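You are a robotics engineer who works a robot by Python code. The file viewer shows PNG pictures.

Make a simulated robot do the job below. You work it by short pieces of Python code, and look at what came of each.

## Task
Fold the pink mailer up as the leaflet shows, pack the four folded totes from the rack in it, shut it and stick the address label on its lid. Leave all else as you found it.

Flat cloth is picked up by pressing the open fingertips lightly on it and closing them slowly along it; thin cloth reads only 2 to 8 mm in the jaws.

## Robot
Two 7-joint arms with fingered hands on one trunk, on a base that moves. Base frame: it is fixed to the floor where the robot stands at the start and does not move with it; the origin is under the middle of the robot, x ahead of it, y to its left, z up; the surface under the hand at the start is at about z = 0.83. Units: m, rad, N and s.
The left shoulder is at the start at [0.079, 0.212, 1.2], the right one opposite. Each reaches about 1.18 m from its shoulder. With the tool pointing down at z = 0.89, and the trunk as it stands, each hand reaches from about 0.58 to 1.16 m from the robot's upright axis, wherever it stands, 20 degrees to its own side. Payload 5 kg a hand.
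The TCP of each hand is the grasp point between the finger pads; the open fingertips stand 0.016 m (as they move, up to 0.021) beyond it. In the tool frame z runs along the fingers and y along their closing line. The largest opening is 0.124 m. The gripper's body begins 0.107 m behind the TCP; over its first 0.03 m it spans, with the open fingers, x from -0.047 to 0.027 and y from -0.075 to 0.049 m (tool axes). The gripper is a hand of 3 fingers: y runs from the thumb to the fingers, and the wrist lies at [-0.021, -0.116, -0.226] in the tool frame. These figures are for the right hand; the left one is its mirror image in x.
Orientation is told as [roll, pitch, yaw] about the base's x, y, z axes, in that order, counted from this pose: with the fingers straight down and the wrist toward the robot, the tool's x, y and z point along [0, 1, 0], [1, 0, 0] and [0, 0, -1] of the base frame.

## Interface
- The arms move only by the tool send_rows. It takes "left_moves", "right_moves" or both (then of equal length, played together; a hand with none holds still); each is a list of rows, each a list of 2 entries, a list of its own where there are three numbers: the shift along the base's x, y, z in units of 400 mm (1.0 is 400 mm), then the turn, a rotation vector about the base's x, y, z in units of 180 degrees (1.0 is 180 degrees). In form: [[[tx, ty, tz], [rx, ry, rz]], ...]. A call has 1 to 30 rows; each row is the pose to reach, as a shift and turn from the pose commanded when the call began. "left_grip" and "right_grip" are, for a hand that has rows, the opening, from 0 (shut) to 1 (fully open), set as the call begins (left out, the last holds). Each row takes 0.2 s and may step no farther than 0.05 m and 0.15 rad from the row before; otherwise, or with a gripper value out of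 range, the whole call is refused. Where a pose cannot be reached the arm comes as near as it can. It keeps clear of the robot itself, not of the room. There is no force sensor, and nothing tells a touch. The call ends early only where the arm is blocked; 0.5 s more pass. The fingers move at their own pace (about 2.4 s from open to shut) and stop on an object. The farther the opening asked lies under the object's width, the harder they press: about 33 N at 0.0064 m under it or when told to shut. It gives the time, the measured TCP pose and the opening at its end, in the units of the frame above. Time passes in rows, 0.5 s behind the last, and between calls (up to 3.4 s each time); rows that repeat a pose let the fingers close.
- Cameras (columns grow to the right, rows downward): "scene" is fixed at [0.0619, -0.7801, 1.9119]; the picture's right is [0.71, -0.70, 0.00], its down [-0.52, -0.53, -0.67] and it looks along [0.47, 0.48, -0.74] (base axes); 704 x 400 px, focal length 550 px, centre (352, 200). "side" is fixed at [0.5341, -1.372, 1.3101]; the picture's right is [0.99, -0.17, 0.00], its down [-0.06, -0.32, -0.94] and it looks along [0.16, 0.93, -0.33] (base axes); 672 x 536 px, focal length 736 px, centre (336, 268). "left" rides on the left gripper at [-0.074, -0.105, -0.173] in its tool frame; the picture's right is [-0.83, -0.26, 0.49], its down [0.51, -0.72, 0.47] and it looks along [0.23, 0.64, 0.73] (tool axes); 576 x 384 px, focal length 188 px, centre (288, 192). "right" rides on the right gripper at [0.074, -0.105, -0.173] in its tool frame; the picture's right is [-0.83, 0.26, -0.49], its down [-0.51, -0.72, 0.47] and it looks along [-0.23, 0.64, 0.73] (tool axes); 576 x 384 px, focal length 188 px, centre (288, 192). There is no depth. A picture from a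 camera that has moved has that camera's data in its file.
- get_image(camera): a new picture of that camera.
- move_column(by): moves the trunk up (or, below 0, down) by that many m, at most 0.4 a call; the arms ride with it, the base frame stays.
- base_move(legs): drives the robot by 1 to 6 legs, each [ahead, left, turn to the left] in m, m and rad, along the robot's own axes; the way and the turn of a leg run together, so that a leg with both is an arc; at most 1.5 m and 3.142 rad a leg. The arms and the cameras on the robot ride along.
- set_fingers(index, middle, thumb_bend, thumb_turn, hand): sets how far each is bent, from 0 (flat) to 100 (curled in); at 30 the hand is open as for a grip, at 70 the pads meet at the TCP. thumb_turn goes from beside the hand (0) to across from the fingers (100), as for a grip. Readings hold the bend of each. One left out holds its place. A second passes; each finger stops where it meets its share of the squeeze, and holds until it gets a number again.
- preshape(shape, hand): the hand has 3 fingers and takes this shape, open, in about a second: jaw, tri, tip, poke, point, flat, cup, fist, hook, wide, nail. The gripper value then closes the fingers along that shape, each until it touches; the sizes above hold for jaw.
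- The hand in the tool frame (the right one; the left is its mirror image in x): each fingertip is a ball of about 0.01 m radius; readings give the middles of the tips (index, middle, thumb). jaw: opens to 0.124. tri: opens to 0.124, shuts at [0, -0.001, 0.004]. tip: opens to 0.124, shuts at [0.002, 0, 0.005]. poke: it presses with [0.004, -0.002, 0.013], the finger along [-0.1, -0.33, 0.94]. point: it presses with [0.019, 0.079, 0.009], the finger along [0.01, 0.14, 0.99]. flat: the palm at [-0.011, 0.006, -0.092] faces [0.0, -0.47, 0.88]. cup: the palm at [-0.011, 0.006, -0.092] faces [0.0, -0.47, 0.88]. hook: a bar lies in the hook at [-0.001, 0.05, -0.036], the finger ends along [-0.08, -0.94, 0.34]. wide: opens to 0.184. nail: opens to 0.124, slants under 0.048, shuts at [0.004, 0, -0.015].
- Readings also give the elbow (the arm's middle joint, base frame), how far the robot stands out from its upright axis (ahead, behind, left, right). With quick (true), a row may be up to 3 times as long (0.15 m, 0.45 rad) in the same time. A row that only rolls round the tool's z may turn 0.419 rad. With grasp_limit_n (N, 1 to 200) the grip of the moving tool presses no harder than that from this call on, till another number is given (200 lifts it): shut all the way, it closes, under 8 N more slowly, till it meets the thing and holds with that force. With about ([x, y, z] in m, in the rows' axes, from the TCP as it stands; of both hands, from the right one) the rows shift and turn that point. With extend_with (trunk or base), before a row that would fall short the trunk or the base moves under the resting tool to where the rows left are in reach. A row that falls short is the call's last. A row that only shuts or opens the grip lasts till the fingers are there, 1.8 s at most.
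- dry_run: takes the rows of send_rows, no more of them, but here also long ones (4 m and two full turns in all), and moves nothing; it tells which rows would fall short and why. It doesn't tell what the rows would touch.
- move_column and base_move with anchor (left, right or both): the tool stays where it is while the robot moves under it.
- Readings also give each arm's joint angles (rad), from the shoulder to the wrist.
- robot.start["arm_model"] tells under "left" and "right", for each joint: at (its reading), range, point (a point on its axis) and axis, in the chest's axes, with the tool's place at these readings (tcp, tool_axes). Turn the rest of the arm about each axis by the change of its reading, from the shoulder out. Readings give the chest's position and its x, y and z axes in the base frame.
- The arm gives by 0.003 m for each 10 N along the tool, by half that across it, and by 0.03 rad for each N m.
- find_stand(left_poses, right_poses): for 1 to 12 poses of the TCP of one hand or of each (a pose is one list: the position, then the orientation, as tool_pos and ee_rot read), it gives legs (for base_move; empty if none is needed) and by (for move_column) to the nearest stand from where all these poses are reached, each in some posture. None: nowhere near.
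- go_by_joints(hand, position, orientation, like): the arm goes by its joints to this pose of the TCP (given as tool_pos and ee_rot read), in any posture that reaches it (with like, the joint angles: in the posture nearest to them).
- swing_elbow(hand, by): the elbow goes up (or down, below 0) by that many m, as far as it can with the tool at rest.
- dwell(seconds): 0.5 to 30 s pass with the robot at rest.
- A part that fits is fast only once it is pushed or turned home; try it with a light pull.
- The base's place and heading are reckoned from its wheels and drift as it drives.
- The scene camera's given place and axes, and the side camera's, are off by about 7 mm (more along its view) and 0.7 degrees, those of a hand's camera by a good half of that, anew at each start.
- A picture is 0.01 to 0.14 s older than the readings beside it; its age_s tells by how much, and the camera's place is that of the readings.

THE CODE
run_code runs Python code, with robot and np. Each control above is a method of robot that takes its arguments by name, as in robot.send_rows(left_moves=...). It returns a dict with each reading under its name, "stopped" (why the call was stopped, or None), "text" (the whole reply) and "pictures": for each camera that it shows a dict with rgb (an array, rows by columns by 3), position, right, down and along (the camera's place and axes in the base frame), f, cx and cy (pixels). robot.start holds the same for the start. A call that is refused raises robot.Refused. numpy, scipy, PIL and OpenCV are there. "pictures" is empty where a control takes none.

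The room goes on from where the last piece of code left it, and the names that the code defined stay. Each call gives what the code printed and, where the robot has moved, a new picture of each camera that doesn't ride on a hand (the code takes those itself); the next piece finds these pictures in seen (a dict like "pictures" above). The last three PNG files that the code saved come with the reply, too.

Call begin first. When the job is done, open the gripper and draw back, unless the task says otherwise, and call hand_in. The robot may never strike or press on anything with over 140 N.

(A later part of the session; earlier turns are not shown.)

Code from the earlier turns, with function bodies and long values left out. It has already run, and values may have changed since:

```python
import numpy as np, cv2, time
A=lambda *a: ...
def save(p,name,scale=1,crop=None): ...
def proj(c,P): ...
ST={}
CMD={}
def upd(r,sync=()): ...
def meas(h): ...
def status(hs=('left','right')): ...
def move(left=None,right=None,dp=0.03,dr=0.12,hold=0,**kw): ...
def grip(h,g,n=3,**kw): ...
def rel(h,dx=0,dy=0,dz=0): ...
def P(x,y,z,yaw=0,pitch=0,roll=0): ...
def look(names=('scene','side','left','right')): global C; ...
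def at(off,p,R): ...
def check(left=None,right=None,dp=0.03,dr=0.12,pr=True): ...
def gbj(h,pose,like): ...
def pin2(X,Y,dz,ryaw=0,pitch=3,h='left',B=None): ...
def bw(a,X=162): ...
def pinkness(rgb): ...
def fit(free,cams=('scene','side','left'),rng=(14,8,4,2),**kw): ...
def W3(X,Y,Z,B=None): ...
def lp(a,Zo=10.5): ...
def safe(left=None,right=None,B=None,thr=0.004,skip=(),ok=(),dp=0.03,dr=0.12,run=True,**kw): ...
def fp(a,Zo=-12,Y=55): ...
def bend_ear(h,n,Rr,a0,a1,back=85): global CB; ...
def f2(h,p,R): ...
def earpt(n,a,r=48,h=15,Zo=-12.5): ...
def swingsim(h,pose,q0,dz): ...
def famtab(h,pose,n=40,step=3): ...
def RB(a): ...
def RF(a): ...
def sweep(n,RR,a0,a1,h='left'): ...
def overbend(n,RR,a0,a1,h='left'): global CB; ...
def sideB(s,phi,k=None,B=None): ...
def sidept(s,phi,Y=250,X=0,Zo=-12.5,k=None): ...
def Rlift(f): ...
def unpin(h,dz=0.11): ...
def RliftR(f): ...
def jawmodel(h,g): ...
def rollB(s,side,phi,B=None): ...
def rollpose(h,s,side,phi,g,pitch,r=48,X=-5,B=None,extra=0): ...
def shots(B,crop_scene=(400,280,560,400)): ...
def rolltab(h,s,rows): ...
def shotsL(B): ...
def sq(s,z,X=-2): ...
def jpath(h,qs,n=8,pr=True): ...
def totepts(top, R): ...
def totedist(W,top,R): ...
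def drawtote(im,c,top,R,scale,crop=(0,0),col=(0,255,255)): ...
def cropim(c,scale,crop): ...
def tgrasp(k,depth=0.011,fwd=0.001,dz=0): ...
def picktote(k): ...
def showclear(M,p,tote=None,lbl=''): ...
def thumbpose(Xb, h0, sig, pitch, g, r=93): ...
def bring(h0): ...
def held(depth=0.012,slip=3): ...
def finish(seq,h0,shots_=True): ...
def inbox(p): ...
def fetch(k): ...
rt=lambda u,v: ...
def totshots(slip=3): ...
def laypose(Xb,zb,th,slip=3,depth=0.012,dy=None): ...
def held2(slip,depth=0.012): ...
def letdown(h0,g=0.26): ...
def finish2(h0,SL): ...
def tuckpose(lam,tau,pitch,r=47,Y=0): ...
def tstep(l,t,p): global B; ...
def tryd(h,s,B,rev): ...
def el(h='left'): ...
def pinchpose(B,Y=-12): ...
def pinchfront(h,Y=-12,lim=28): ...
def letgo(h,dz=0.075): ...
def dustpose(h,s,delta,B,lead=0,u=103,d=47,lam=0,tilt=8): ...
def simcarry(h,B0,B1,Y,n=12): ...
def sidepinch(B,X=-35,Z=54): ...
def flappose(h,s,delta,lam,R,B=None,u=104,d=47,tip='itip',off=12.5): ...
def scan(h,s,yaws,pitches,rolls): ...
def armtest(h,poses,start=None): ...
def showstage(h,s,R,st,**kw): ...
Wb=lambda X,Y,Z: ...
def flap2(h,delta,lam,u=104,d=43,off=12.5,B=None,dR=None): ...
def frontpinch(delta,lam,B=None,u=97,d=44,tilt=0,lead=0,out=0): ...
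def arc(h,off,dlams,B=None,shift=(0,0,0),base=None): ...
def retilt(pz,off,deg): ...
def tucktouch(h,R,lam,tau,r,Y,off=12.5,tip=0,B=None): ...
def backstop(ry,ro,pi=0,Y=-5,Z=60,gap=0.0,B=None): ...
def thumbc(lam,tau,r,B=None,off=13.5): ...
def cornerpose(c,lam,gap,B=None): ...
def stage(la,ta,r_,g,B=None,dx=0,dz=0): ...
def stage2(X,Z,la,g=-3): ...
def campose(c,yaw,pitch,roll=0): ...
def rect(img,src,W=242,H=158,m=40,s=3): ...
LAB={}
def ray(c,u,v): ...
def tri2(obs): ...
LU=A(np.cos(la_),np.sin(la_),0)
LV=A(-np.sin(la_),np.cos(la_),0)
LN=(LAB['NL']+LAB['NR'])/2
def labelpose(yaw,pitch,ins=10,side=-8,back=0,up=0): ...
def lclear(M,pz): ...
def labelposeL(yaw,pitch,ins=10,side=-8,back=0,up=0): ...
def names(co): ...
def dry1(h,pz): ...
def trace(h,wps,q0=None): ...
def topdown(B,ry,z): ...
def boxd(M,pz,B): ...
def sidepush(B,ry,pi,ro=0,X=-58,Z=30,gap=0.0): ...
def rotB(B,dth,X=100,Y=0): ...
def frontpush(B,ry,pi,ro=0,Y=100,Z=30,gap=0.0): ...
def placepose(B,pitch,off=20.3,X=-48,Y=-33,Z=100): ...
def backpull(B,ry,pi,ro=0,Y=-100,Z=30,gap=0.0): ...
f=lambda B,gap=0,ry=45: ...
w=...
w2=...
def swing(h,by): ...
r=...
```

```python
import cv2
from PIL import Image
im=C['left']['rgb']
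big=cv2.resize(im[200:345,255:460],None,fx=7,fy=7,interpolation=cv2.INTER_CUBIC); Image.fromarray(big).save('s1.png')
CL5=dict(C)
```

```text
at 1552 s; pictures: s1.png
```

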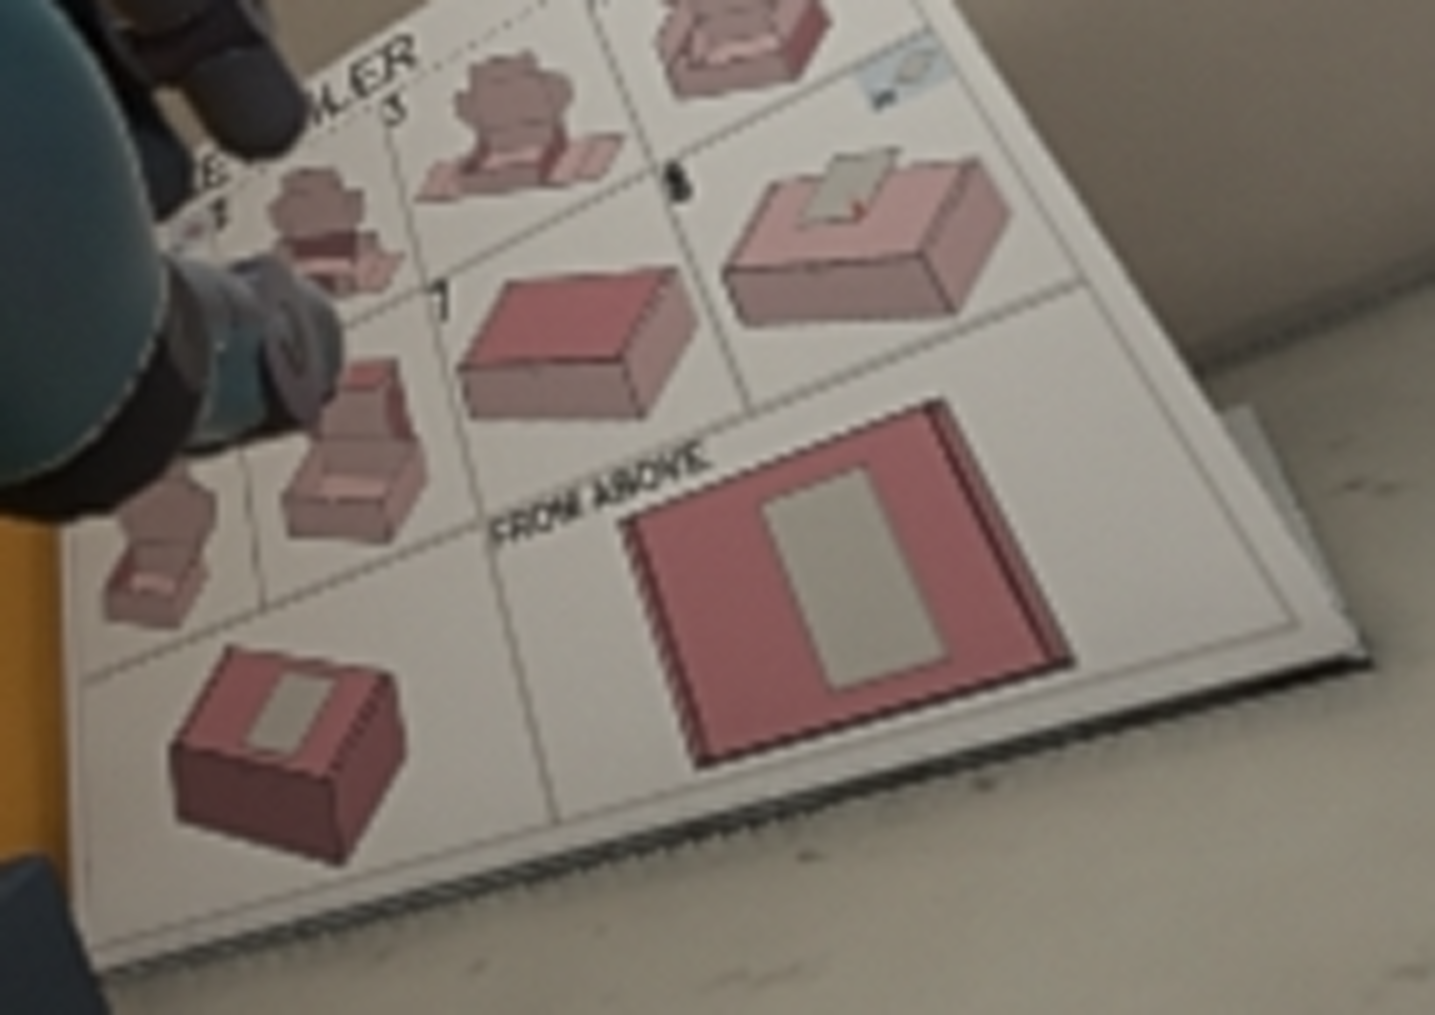

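```python
src=np.float32([[618,523],[943,399],[1076,664],[695,770]]); dst=np.float32([[79,119],[79,-119],[-79,-119],[-79,119]])
H=cv2.getPerspectiveTransform(src,dst)
lab=cv2.perspectiveTransform(np.float32([[[758,502],[866,463],[950,658],[831,693]]]),H)[0]; print(lab.round(1),lab.mean(0))
H2=cv2.getPerspectiveTransform(src,np.float32([[100,100],[814,100],[814,574],[100,574]]))
Image.fromarray(cv2.warpPerspective(big,H2,(914,674))).save('s1.png')
```

```text
[[ 59.5  17.6]
 [ 59.  -58.4]
 [-59.1 -56.8]
 [-59.2  17.9]] [  0.0282 -19.9089]
at 1552 s; pictures: s1.png
```

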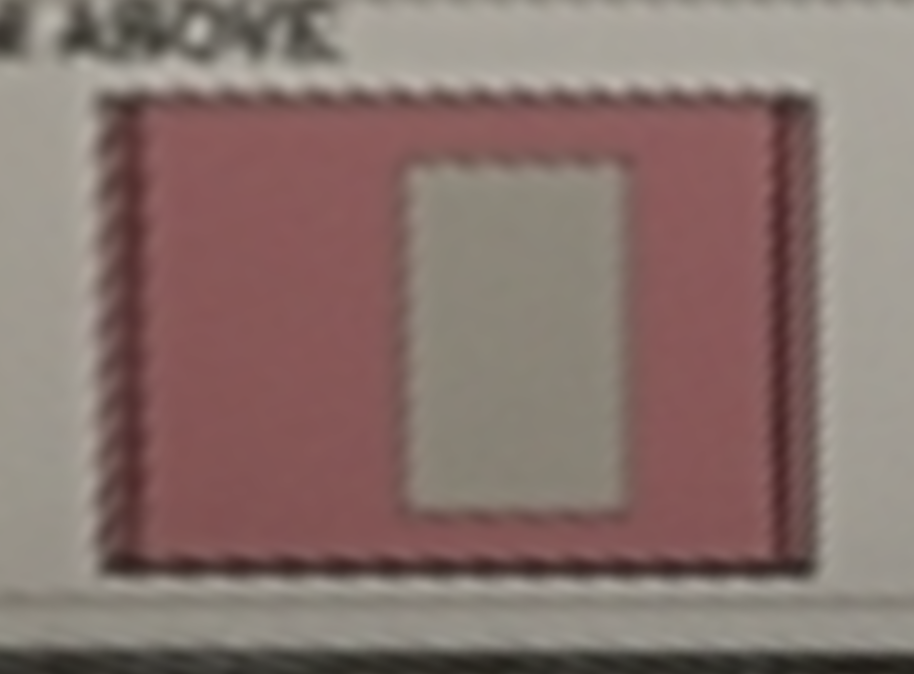

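```python
HI_R=P(0.52,-0.76,1.25,25,-30,0)
trace('right',[HI_R]); r=safe(right=[HI_R],dp=0.03); print(r['stopped'])
w=[P(0.60,0.05,1.02,9,-65,0),P(0.59,0.14,1.0,9,-65,0),labelpose(9,-65,10,-12,0.06,0.06)]
trace('left',w)
r=safe(left=w[:1],dp=0.03); print(r['stopped'],np.round(ST['left_elbow'],3))
r=swing('left',-0.03)
trace('left',w[1:])
look(); save(C['left'],'s3',2)
```

```text
1 [ 0.52 -0.76  1.25] q [ 1.23  1.64 -0.45  1.92  1.89 -0.67 -0.17] elbow [-0.08 -0.97  1.27] wrist [ 0.34 -0.87  1.39] err 0.000 m 0.59
right all clear
None
1 [0.6  0.05 1.02] q [ 0.53  0.3   0.06  2.16 -0.3  -0.5   0.54] elbow [-0.03  0.08  0.78] wrist [0.35 0.03 1.01] err 0.000 m 0.35
2 [0.59 0.14 1.  ] q [ 0.46  0.44  0.18  2.1  -0.18 -0.38  0.6 ] elbow [-0.06  0.14  0.8 ] wrist [0.34 0.12 0.99] err 0.000 m 0.35
3 [0.59 0.23 0.96] q [ 0.41  0.53  0.26  1.94 -0.12 -0.21  0.65] elbow [-0.08  0.18  0.82] wrist [0.34 0.21 0.95] err 0.000 m 0.35
left all clear
None [-0.029  0.09   0.783]
None elbow [-0.021  0.036  0.769] tcp err [ 0.2 -0.6  1.1]
1 [0.59 0.14 1.  ] q [ 0.47  0.37  0.22  2.1  -0.02 -0.37  0.39] elbow [-0.06  0.11  0.79] wrist [0.34 0.12 0.99] err 0.000 m 0.36
2 [0.59 0.23 0.96] q [ 0.42  0.49  0.28  1.94  0.07 -0.21  0.44] elbow [-0.08  0.16  0.81] wrist [0.34 0.21 0.95] err 0.000 m 0.36
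at 1556 s; pictures: scene, side, s3.png
```

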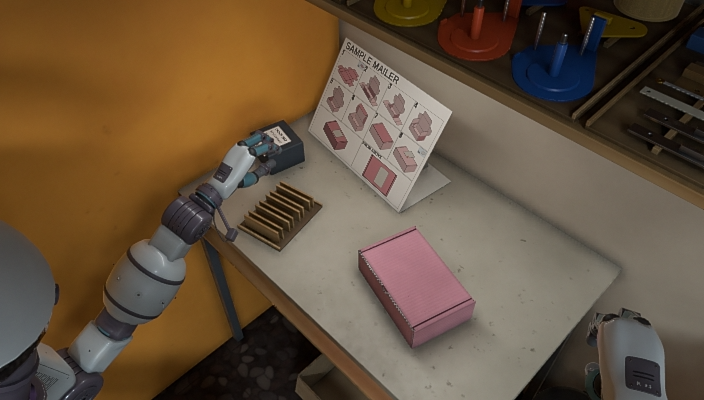

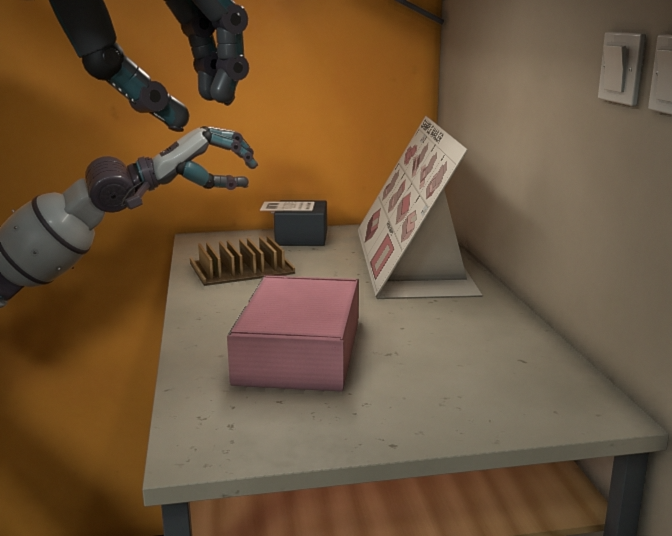

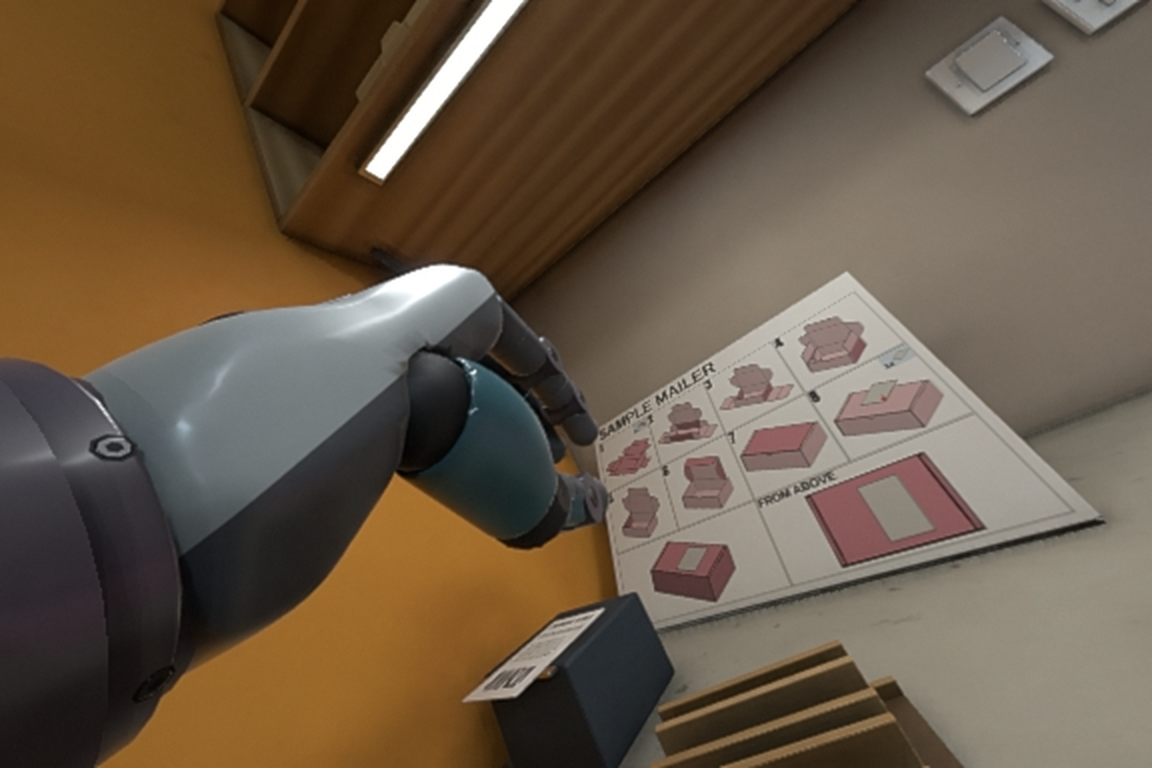

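```python
print(LAB, LN, LU, LV)
def ovl(c,polys,scale,crop,name,cols=((0,255,0),(0,200,255),(255,255,0))):
    x0,y0,x1,y1=crop; img=cv2.resize(np.ascontiguousarray(c['rgb'][y0:y1,x0:x1]),None,fx=scale,fy=scale,interpolation=cv2.INTER_CUBIC)
    for pl,col in zip(polys,cols):
        uv=np.array([proj(c,p)[:2] for p in pl],float); q=((uv-[x0,y0])*scale)
        for a in q: cv2.circle(img,(int(round(a[0])),int(round(a[1]))),3,col,-1)
    Image.fromarray(img).save(name+'.png')
LC=[LN+LV*0.038,LN-LV*0.038,LN-LV*0.038+LU*0.116,LN+LV*0.038+LU*0.116]
print([np.round(proj(C['left'],p),1) for p in LC])
ovl(C['left'],[LC],8,(215,280,350,384),'s1')
ML2,_=jawmodel('left',0.2)
G=labelpose(9,-65,10,-12); hd=A(np.cos(np.radians(9)),np.sin(np.radians(9)),0)
for b,u in ((0.06,0.06),(0.06,0.012),(0.03,0.005),(0,0)):
    pz=(G[0]-b*hd+A(0,0,u),G[1]); print(b,u,pz[0].round(3),lclear(ML2,pz))
```

```text
{'NL': array([0.6523, 0.2661, 0.9048]), 'NR': array([0.6363, 0.1904, 0.904 ]), 'FR': array([0.7483, 0.1681, 0.9034]), 'FL': array([0.7644, 0.2434, 0.9043])} [0.6443 0.2282 0.904 ] [ 0.9806 -0.1959  0.    ] [0.1959 0.9806 0.    ]
[array([231.7, 351.2]), array([258.9, 348.2]), array([303.6, 304. ]), array([278.1, 310.9])]
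0.06 0.06 [0.594 0.205 0.964] {'table': (100, 'cam'), 'rack': (76, 'cam'), 'wall': (69, 'wrist'), 'disp': (80, 'ttip'), 'bar': (73, 'ttip')}
0.06 0.012 [0.594 0.205 0.916] {'table': (53, 'ttip'), 'rack': (58, 'cam'), 'wall': (69, 'wrist'), 'disp': (58, 'itip'), 'bar': (51, 'itip')}
0.03 0.005 [0.624 0.21  0.909] {'table': (39, 'cam'), 'rack': (29, 'cam'), 'wall': (64, 'wrist'), 'disp': (30, 'itip'), 'bar': (24, 'itip')}
0 0 [0.654 0.215 0.904] {'table': (23, 'wrist'), 'rack': (-1, 'cam'), 'wall': (59, 'wrist'), 'disp': (9, 'itip'), 'bar': (9, 'itip')}
at 1556 s; pictures: s1.png
```

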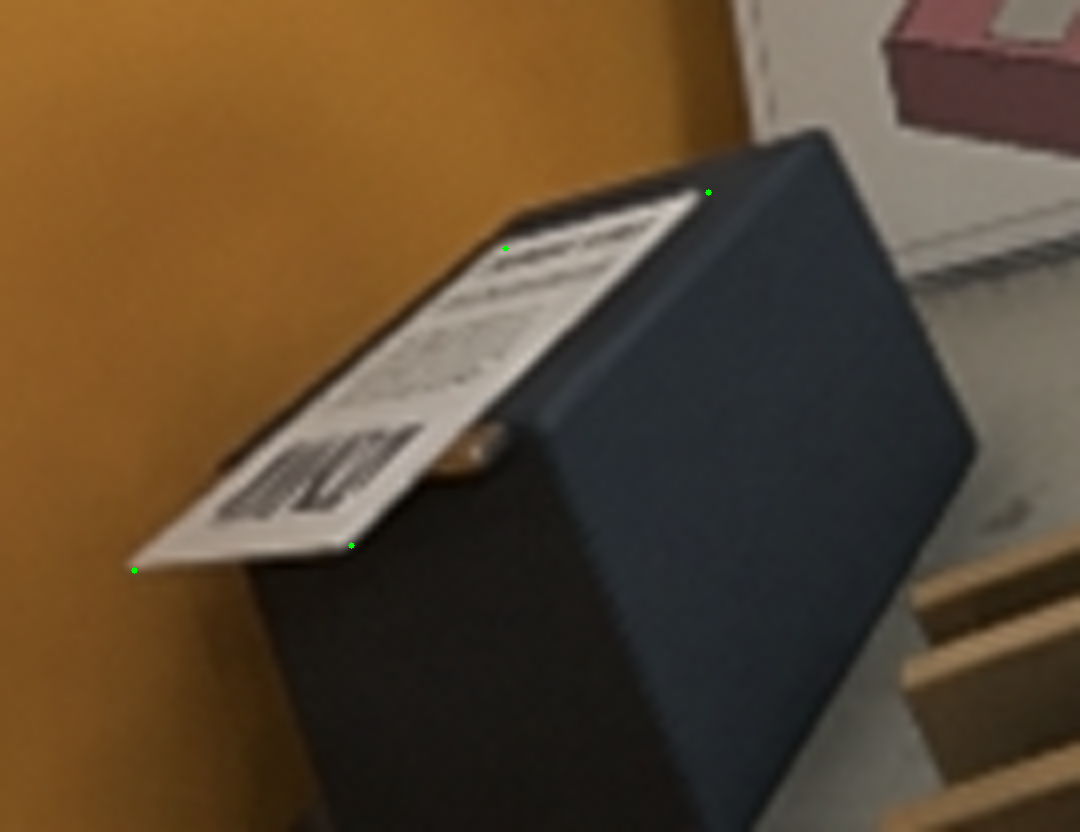

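```python
grip('left',0.22)
w=[P(0.59,0.14,1.0,9,-65,0),(G[0]-0.06*hd+A(0,0,0.06),G[1])]
r=safe(left=w[:1],dp=0.025); print(r['stopped'],np.round(ST['left_elbow'],3))
r=swing('left',-0.015)
r=safe(left=w[1:],dp=0.02); print(r['stopped'],np.round(ST['left_elbow'],3))
r=swing('left',-0.02)
status()
look(); ovl(C['left'],[LC],5,(200,190,400,384),'s1'); save(C['side'],'s2',3,(60,130,360,330)); save(C['scene'],'s3',3,(100,90,380,300))
```

```text
left all clear
None [-0.055  0.11   0.785]
None elbow [-0.045  0.071  0.776] tcp err [-0.1  0.2 -1.2]
left all clear
None [-0.067  0.123  0.79 ]
None elbow [-0.05   0.083  0.777] tcp err [ 0.2  0.4 -1.7]
left p [0.5946 0.2058 0.9625] rpy [ -0.1 -65.    9.1] err mm [ 0.2  0.4 -1.7] deg [-0.1  0.   0. ] gap 0.0251 bend [61.0, 61.0, 62.0, 100.0]
    q [0.487, 0.29, 0.374, 1.969, 0.593, -0.286, -0.258] elbow [-0.0504, 0.0833, 0.7767]
right p [ 0.5221 -0.7606  1.2466] rpy [  0.4 -29.6  25. ] err mm [ 2.1 -0.6 -3.4] deg [0.1 0.5 0.2] gap 0.0185 bend [64.0, 64.0, 64.0, 100.0]
    q [1.262, 1.628, -0.469, 1.909, 1.888, -0.693, -0.175] elbow [-0.0732, -0.97, 1.2617]
at 1562 s; pictures: scene, side, s1.png, s2.png, s3.png
```

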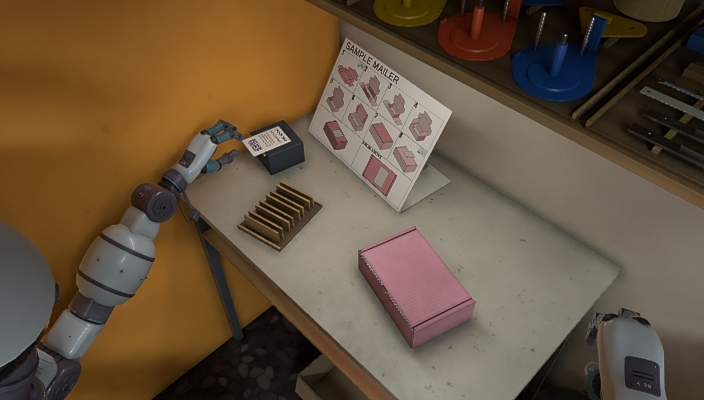

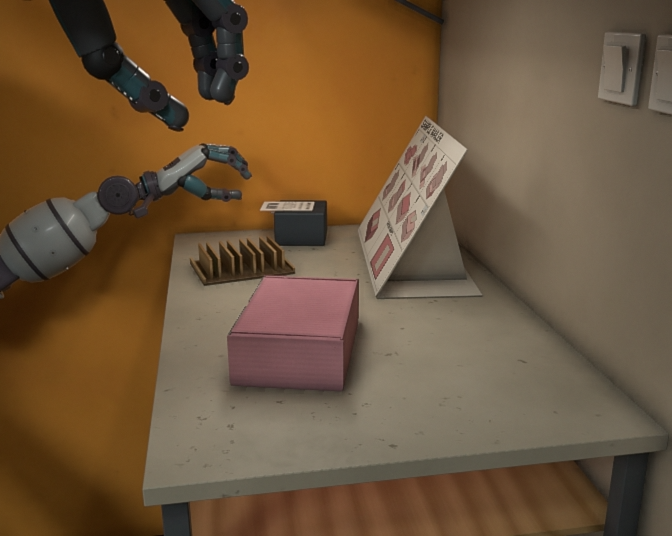

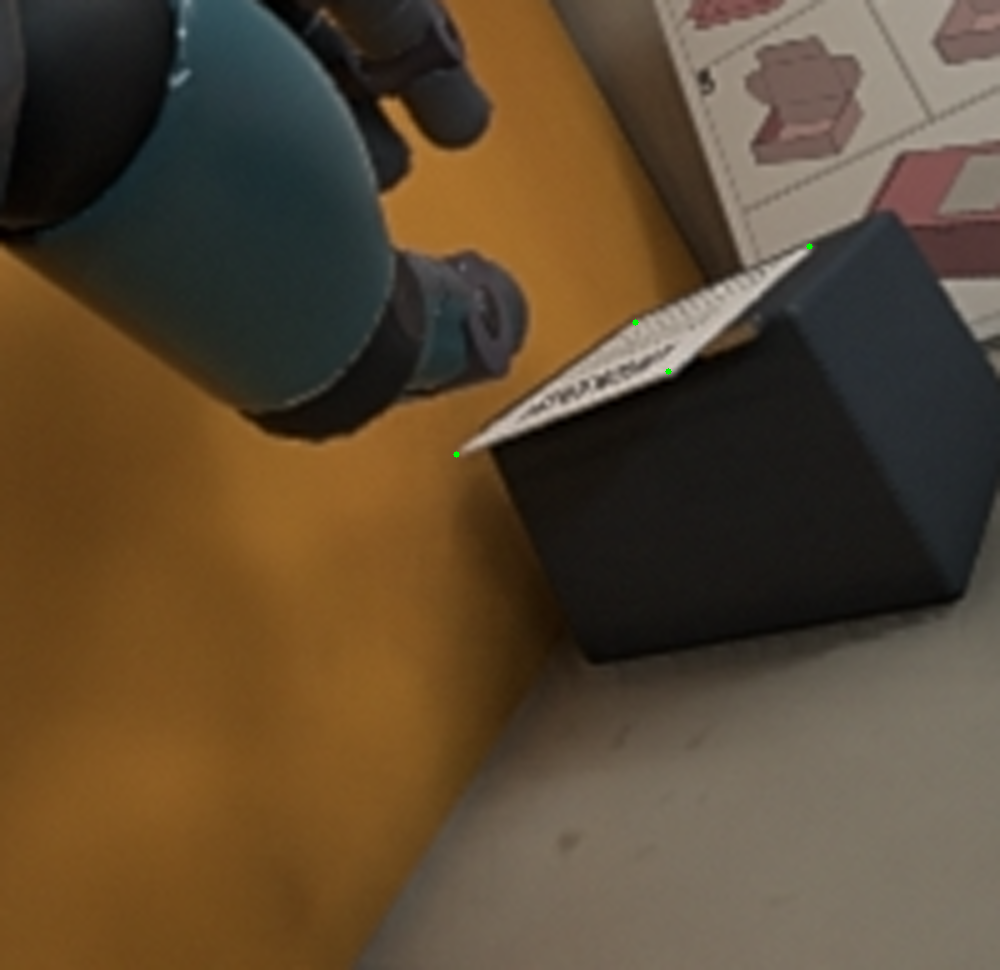

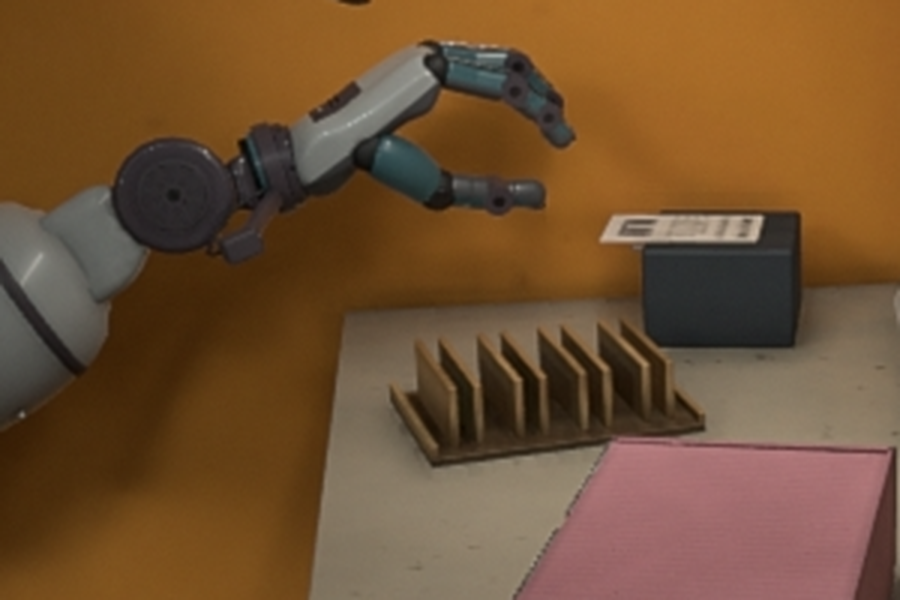

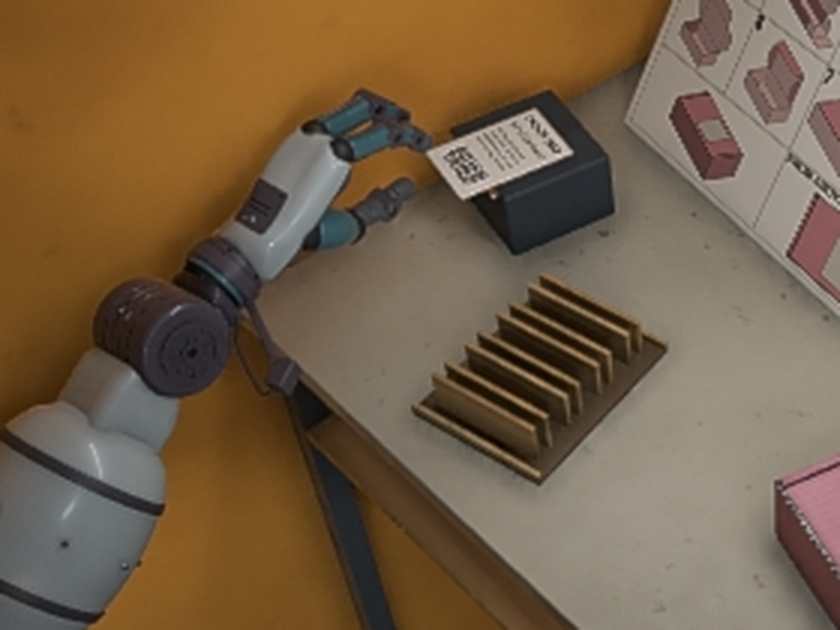

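```python
w=[(G[0]-0.055*hd+A(0,0,0.008),G[1]),(G[0]-0.025*hd+A(0,0,0.004),G[1])]
print(check(left=w)); trace('left',w+[G])
r=move(left=w,dp=0.012); print(r['stopped']); status()
look(); ovl(C['left'],[LC],6,(220,160,400,330),'s1'); save(C['side'],'s2',4,(100,140,360,310)); save(C['scene'],'s3',4,(130,100,350,270))
```

```text
left maxerr 0.0000 qend [ 0.5   0.33  0.29  1.81  0.62 -0.14 -0.28] margin [1.6  0.7  2.22 0.58 2.24 1.78 2.72] 
   elbow min [-0.07  0.08  0.78] max [-0.04  0.1   0.78] wrist end [0.38 0.19 0.9 ] rack 0.054 table 0.009 shelf 0.470
False
1 [0.6  0.21 0.91] q [ 0.45  0.32  0.32  1.89  0.62 -0.16 -0.28] elbow [-0.07  0.09  0.78] wrist [0.35 0.19 0.9 ] err 0.000 m 0.58
2 [0.63 0.21 0.91] q [ 0.5   0.33  0.29  1.81  0.62 -0.14 -0.28] elbow [-0.04  0.1   0.78] wrist [0.38 0.19 0.9 ] err 0.000 m 0.58
3 [0.65 0.21 0.9 ] q [ 0.55  0.35  0.26  1.74  0.63 -0.11 -0.28] elbow [-0.02  0.1   0.79] wrist [0.4  0.2  0.89] err 0.000 m 0.58
None
left p [0.6288 0.2112 0.9079] rpy [ -0.2 -65.1   9.2] err mm [-0.2  0.3 -0.3] deg [-0.1 -0.1  0. ] gap 0.0252 bend [61.0, 61.0, 62.0, 100.0]
    q [0.504, 0.337, 0.29, 1.808, 0.611, -0.131, -0.264] elbow [-0.0417, 0.0997, 0.7824]
right p [ 0.5232 -0.76    1.2492] rpy [  0.4 -29.6  25. ] err mm [ 3.2  0.  -0.8] deg [0.1 0.5 0.2] gap 0.0185 bend [64.0, 64.0, 64.0, 100.0]
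    q [1.262, 1.628, -0.469, 1.909, 1.888, -0.693, -0.175] elbow [-0.0732, -0.97, 1.2617]
at 1564 s; pictures: scene, side, s1.png, s2.png, s3.png
```

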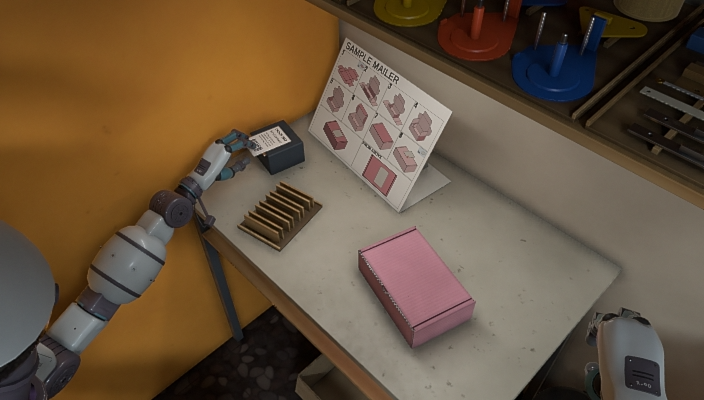

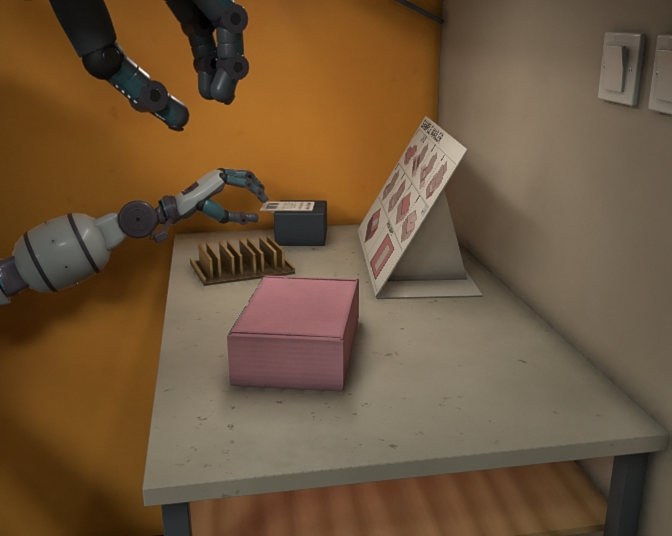

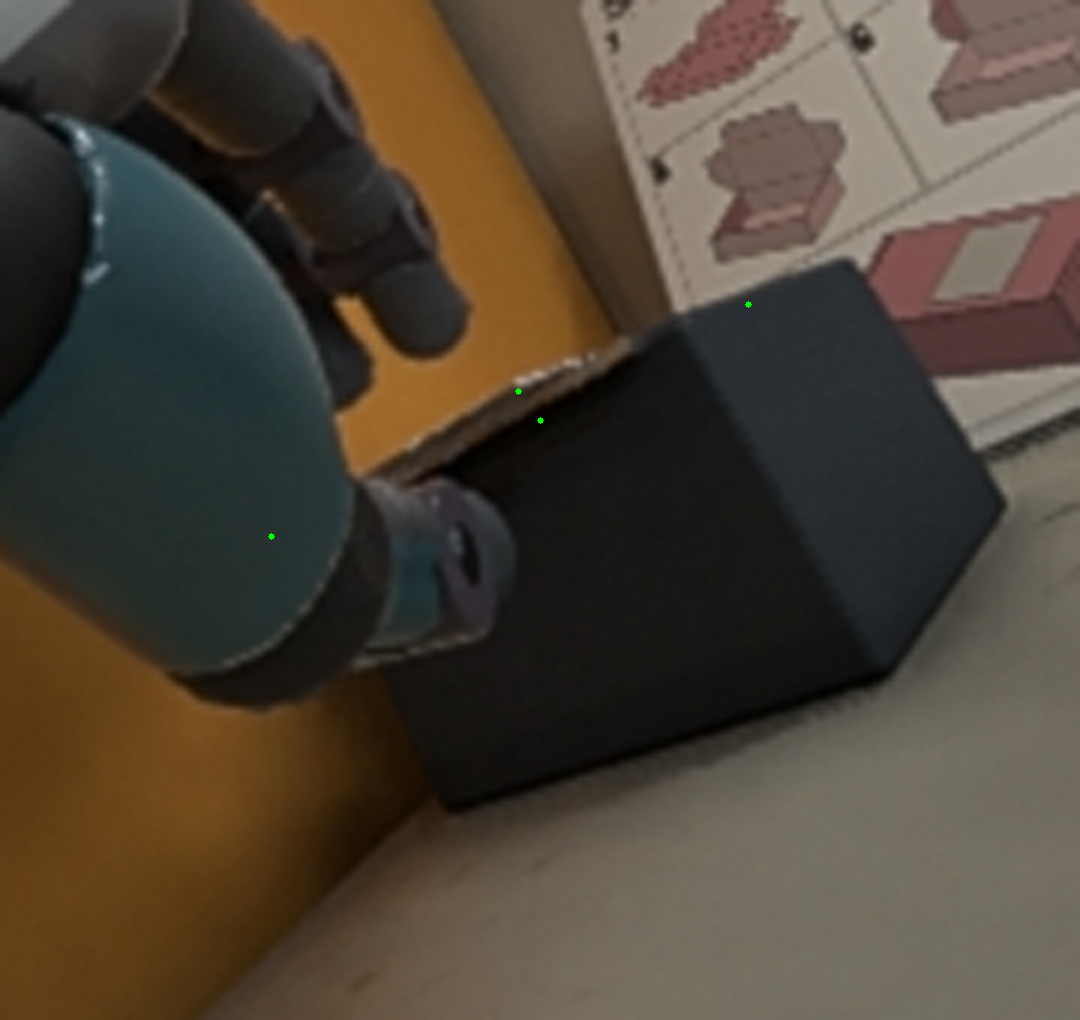

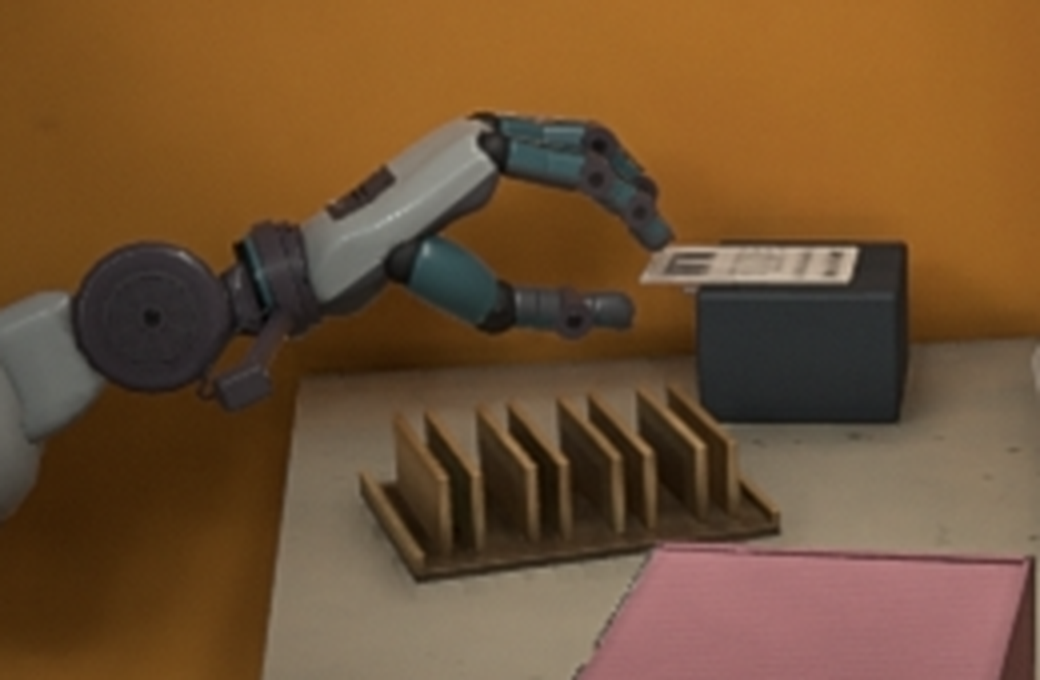

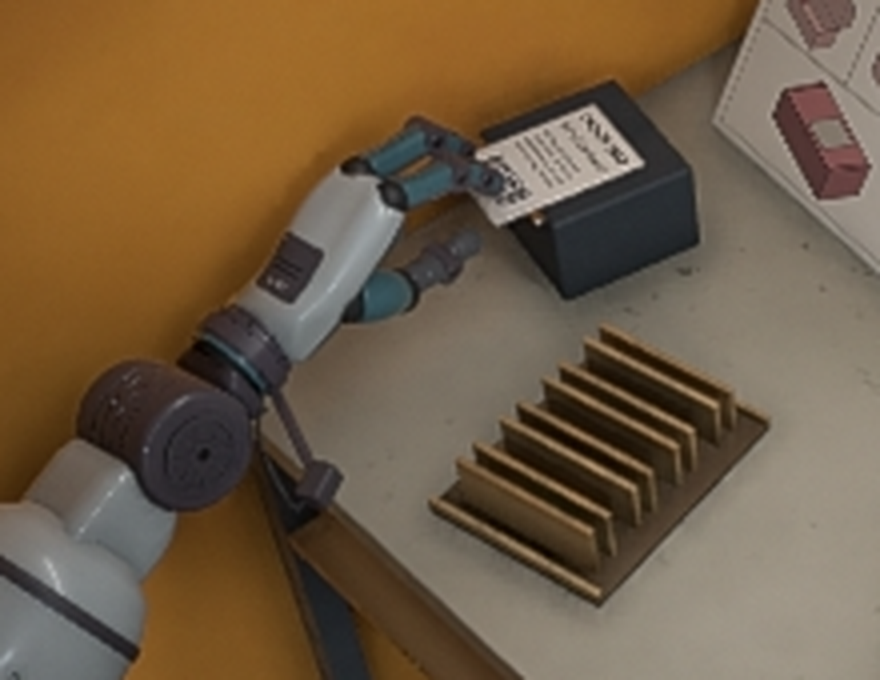

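```python
G=labelpose(9,-65,11,-10)
r=move(left=[(G[0]-0.01*hd+A(0,0,0.001),G[1]),G],dp=0.006); print(r['stopped']); status()
look(); ovl(C['left'],[LC],6,(220,160,400,330),'s1'); save(C['side'],'s2',6,(180,150,350,270)); save(C['scene'],'s3',6,(180,100,330,220))
```

```text
None
left p [0.655  0.2162 0.9038] rpy [ -0.2 -65.1   9.2] err mm [-0.  -0.3 -0.4] deg [-0.1 -0.1  0. ] gap 0.0252 bend [61.0, 61.0, 62.0, 100.0]
    q [0.555, 0.356, 0.258, 1.737, 0.611, -0.106, -0.262] elbow [-0.0166, 0.1079, 0.7879]
right p [ 0.5232 -0.76    1.2492] rpy [  0.4 -29.7  25. ] err mm [ 3.2  0.  -0.8] deg [0.2 0.4 0.2] gap 0.0185 bend [64.0, 64.0, 64.0, 100.0]
    q [1.262, 1.628, -0.469, 1.909, 1.888, -0.693, -0.175] elbow [-0.0732, -0.97, 1.2617]
at 1565 s; pictures: scene, side, s1.png, s2.png, s3.png
```

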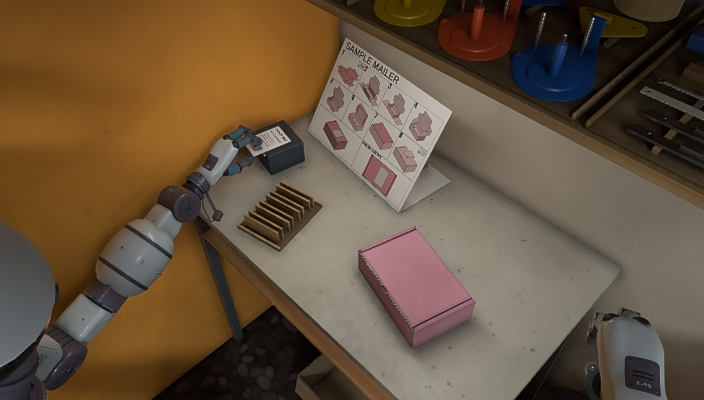

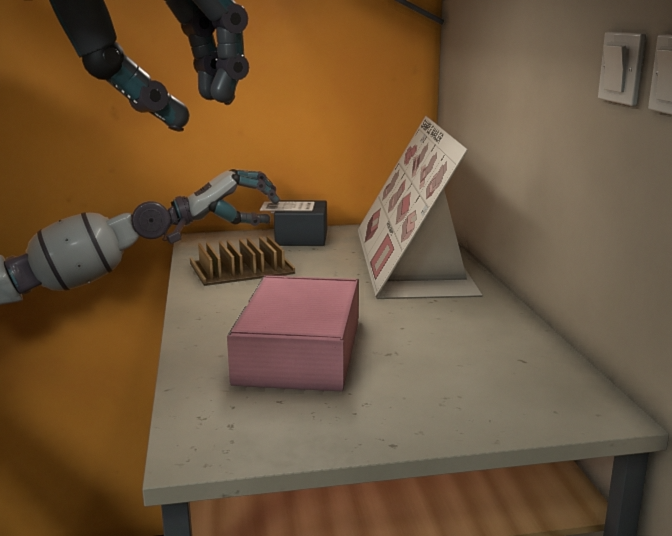

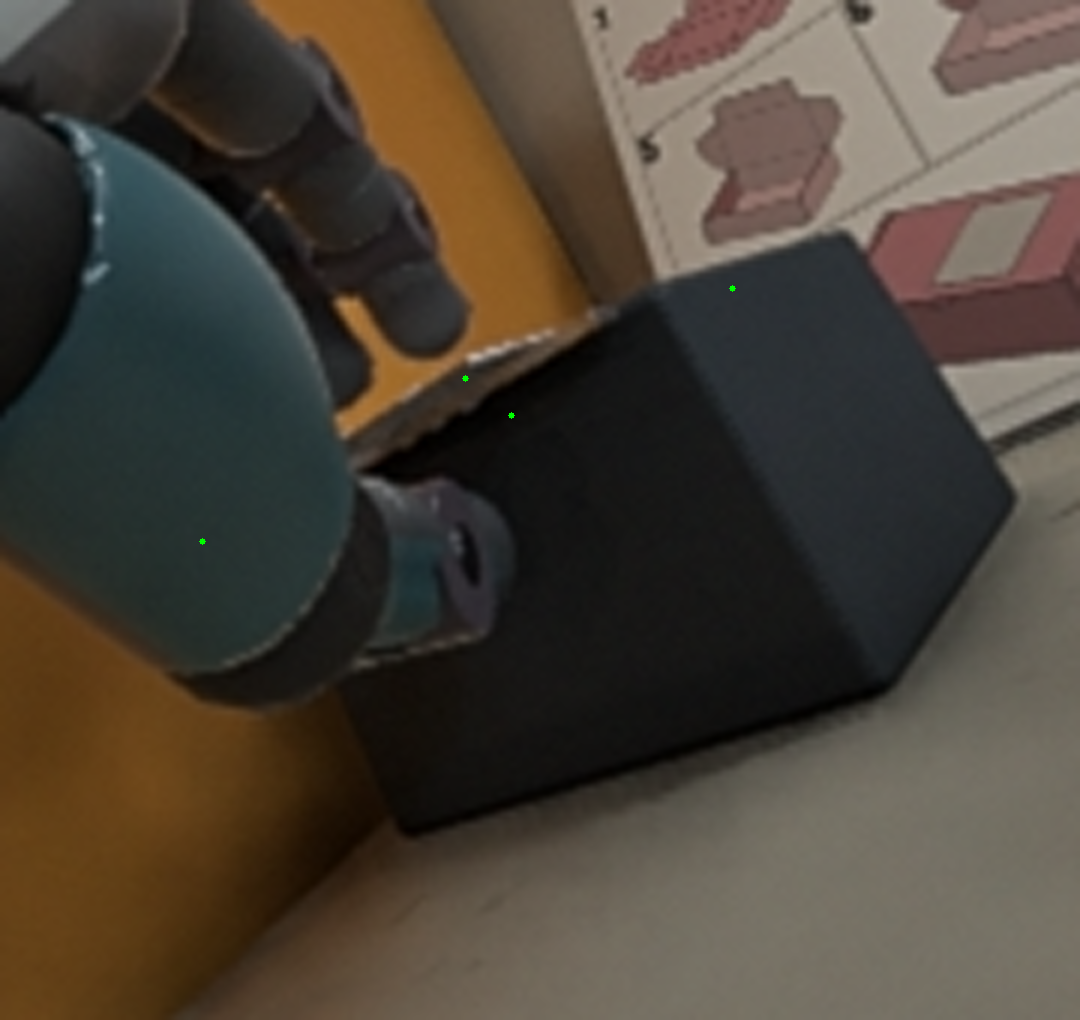

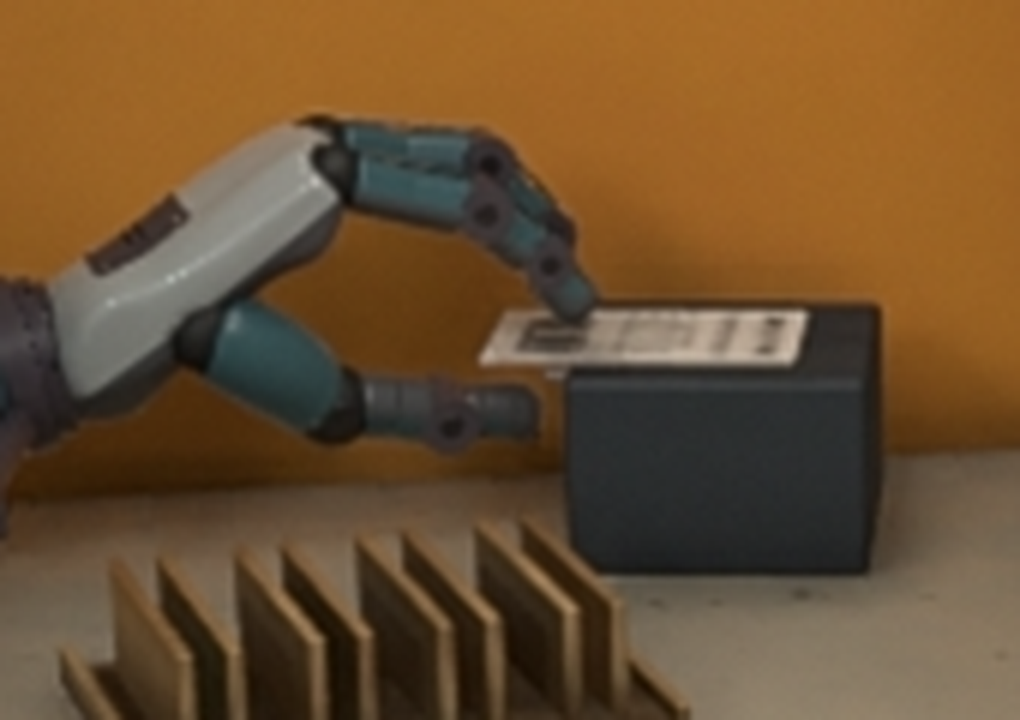

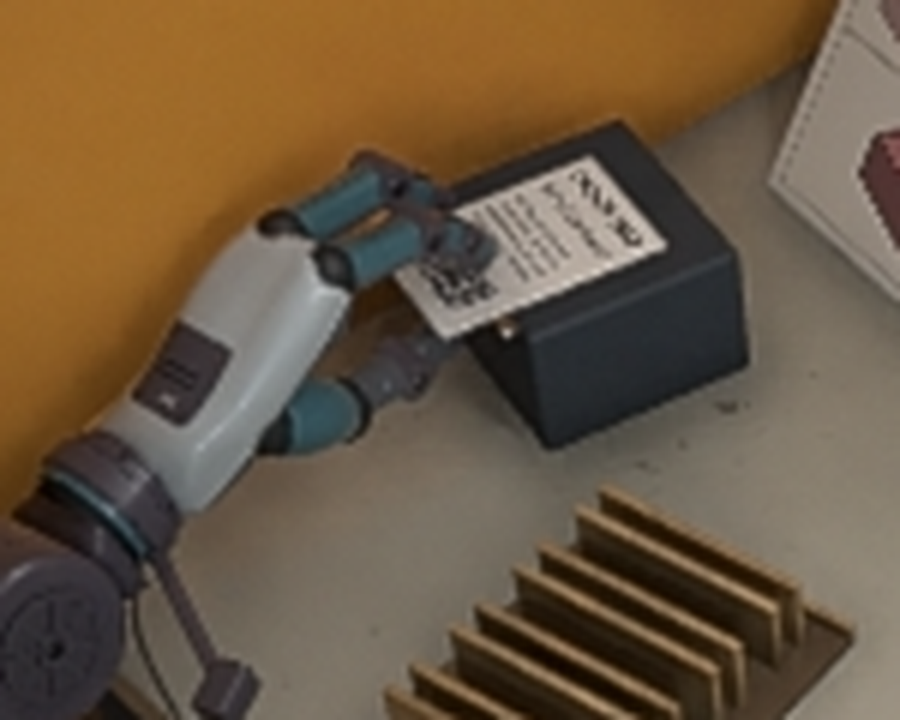

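```python
r=move(left=[rel('left',0,0,0.003)],dp=0.005)
r=grip('left',0.08); print(ST['left_finger_gap'])
r=grip('left',0.0,grasp_limit_n=7); print(r['stopped']); status(); print(ST['left_fingertips'])
look(); ovl(C['left'],[LC],6,(220,160,400,330),'s1'); save(C['side'],'s2',6,(180,150,350,270)); save(C['scene'],'s3',6,(180,100,330,220))
```

```text
0.0088
None
left p [0.6558 0.2167 0.9058] rpy [ -0.3 -65.3   9.2] err mm [ 0.8  0.2 -1.4] deg [-0.1 -0.3 -0.1] gap 0.0019 bend [70.0, 70.0, 71.0, 100.0]
    q [0.557, 0.356, 0.26, 1.738, 0.611, -0.108, -0.262] elbow [-0.0166, 0.1079, 0.7879]
right p [ 0.5231 -0.7602  1.2492] rpy [  0.4 -29.7  25. ] err mm [ 3.1 -0.2 -0.8] deg [0.2 0.4 0.2] gap 0.0185 bend [64.0, 64.0, 64.0, 100.0]
    q [1.262, 1.628, -0.469, 1.909, 1.888, -0.693, -0.175] elbow [-0.0732, -0.97, 1.2617]
[[-0.007, 0.0091, 0.0037], [0.0148, 0.0097, 0.0054], [0.0, -0.0098, 0.003]]
at 1569 s; pictures: scene, side, s1.png, s2.png, s3.png
```

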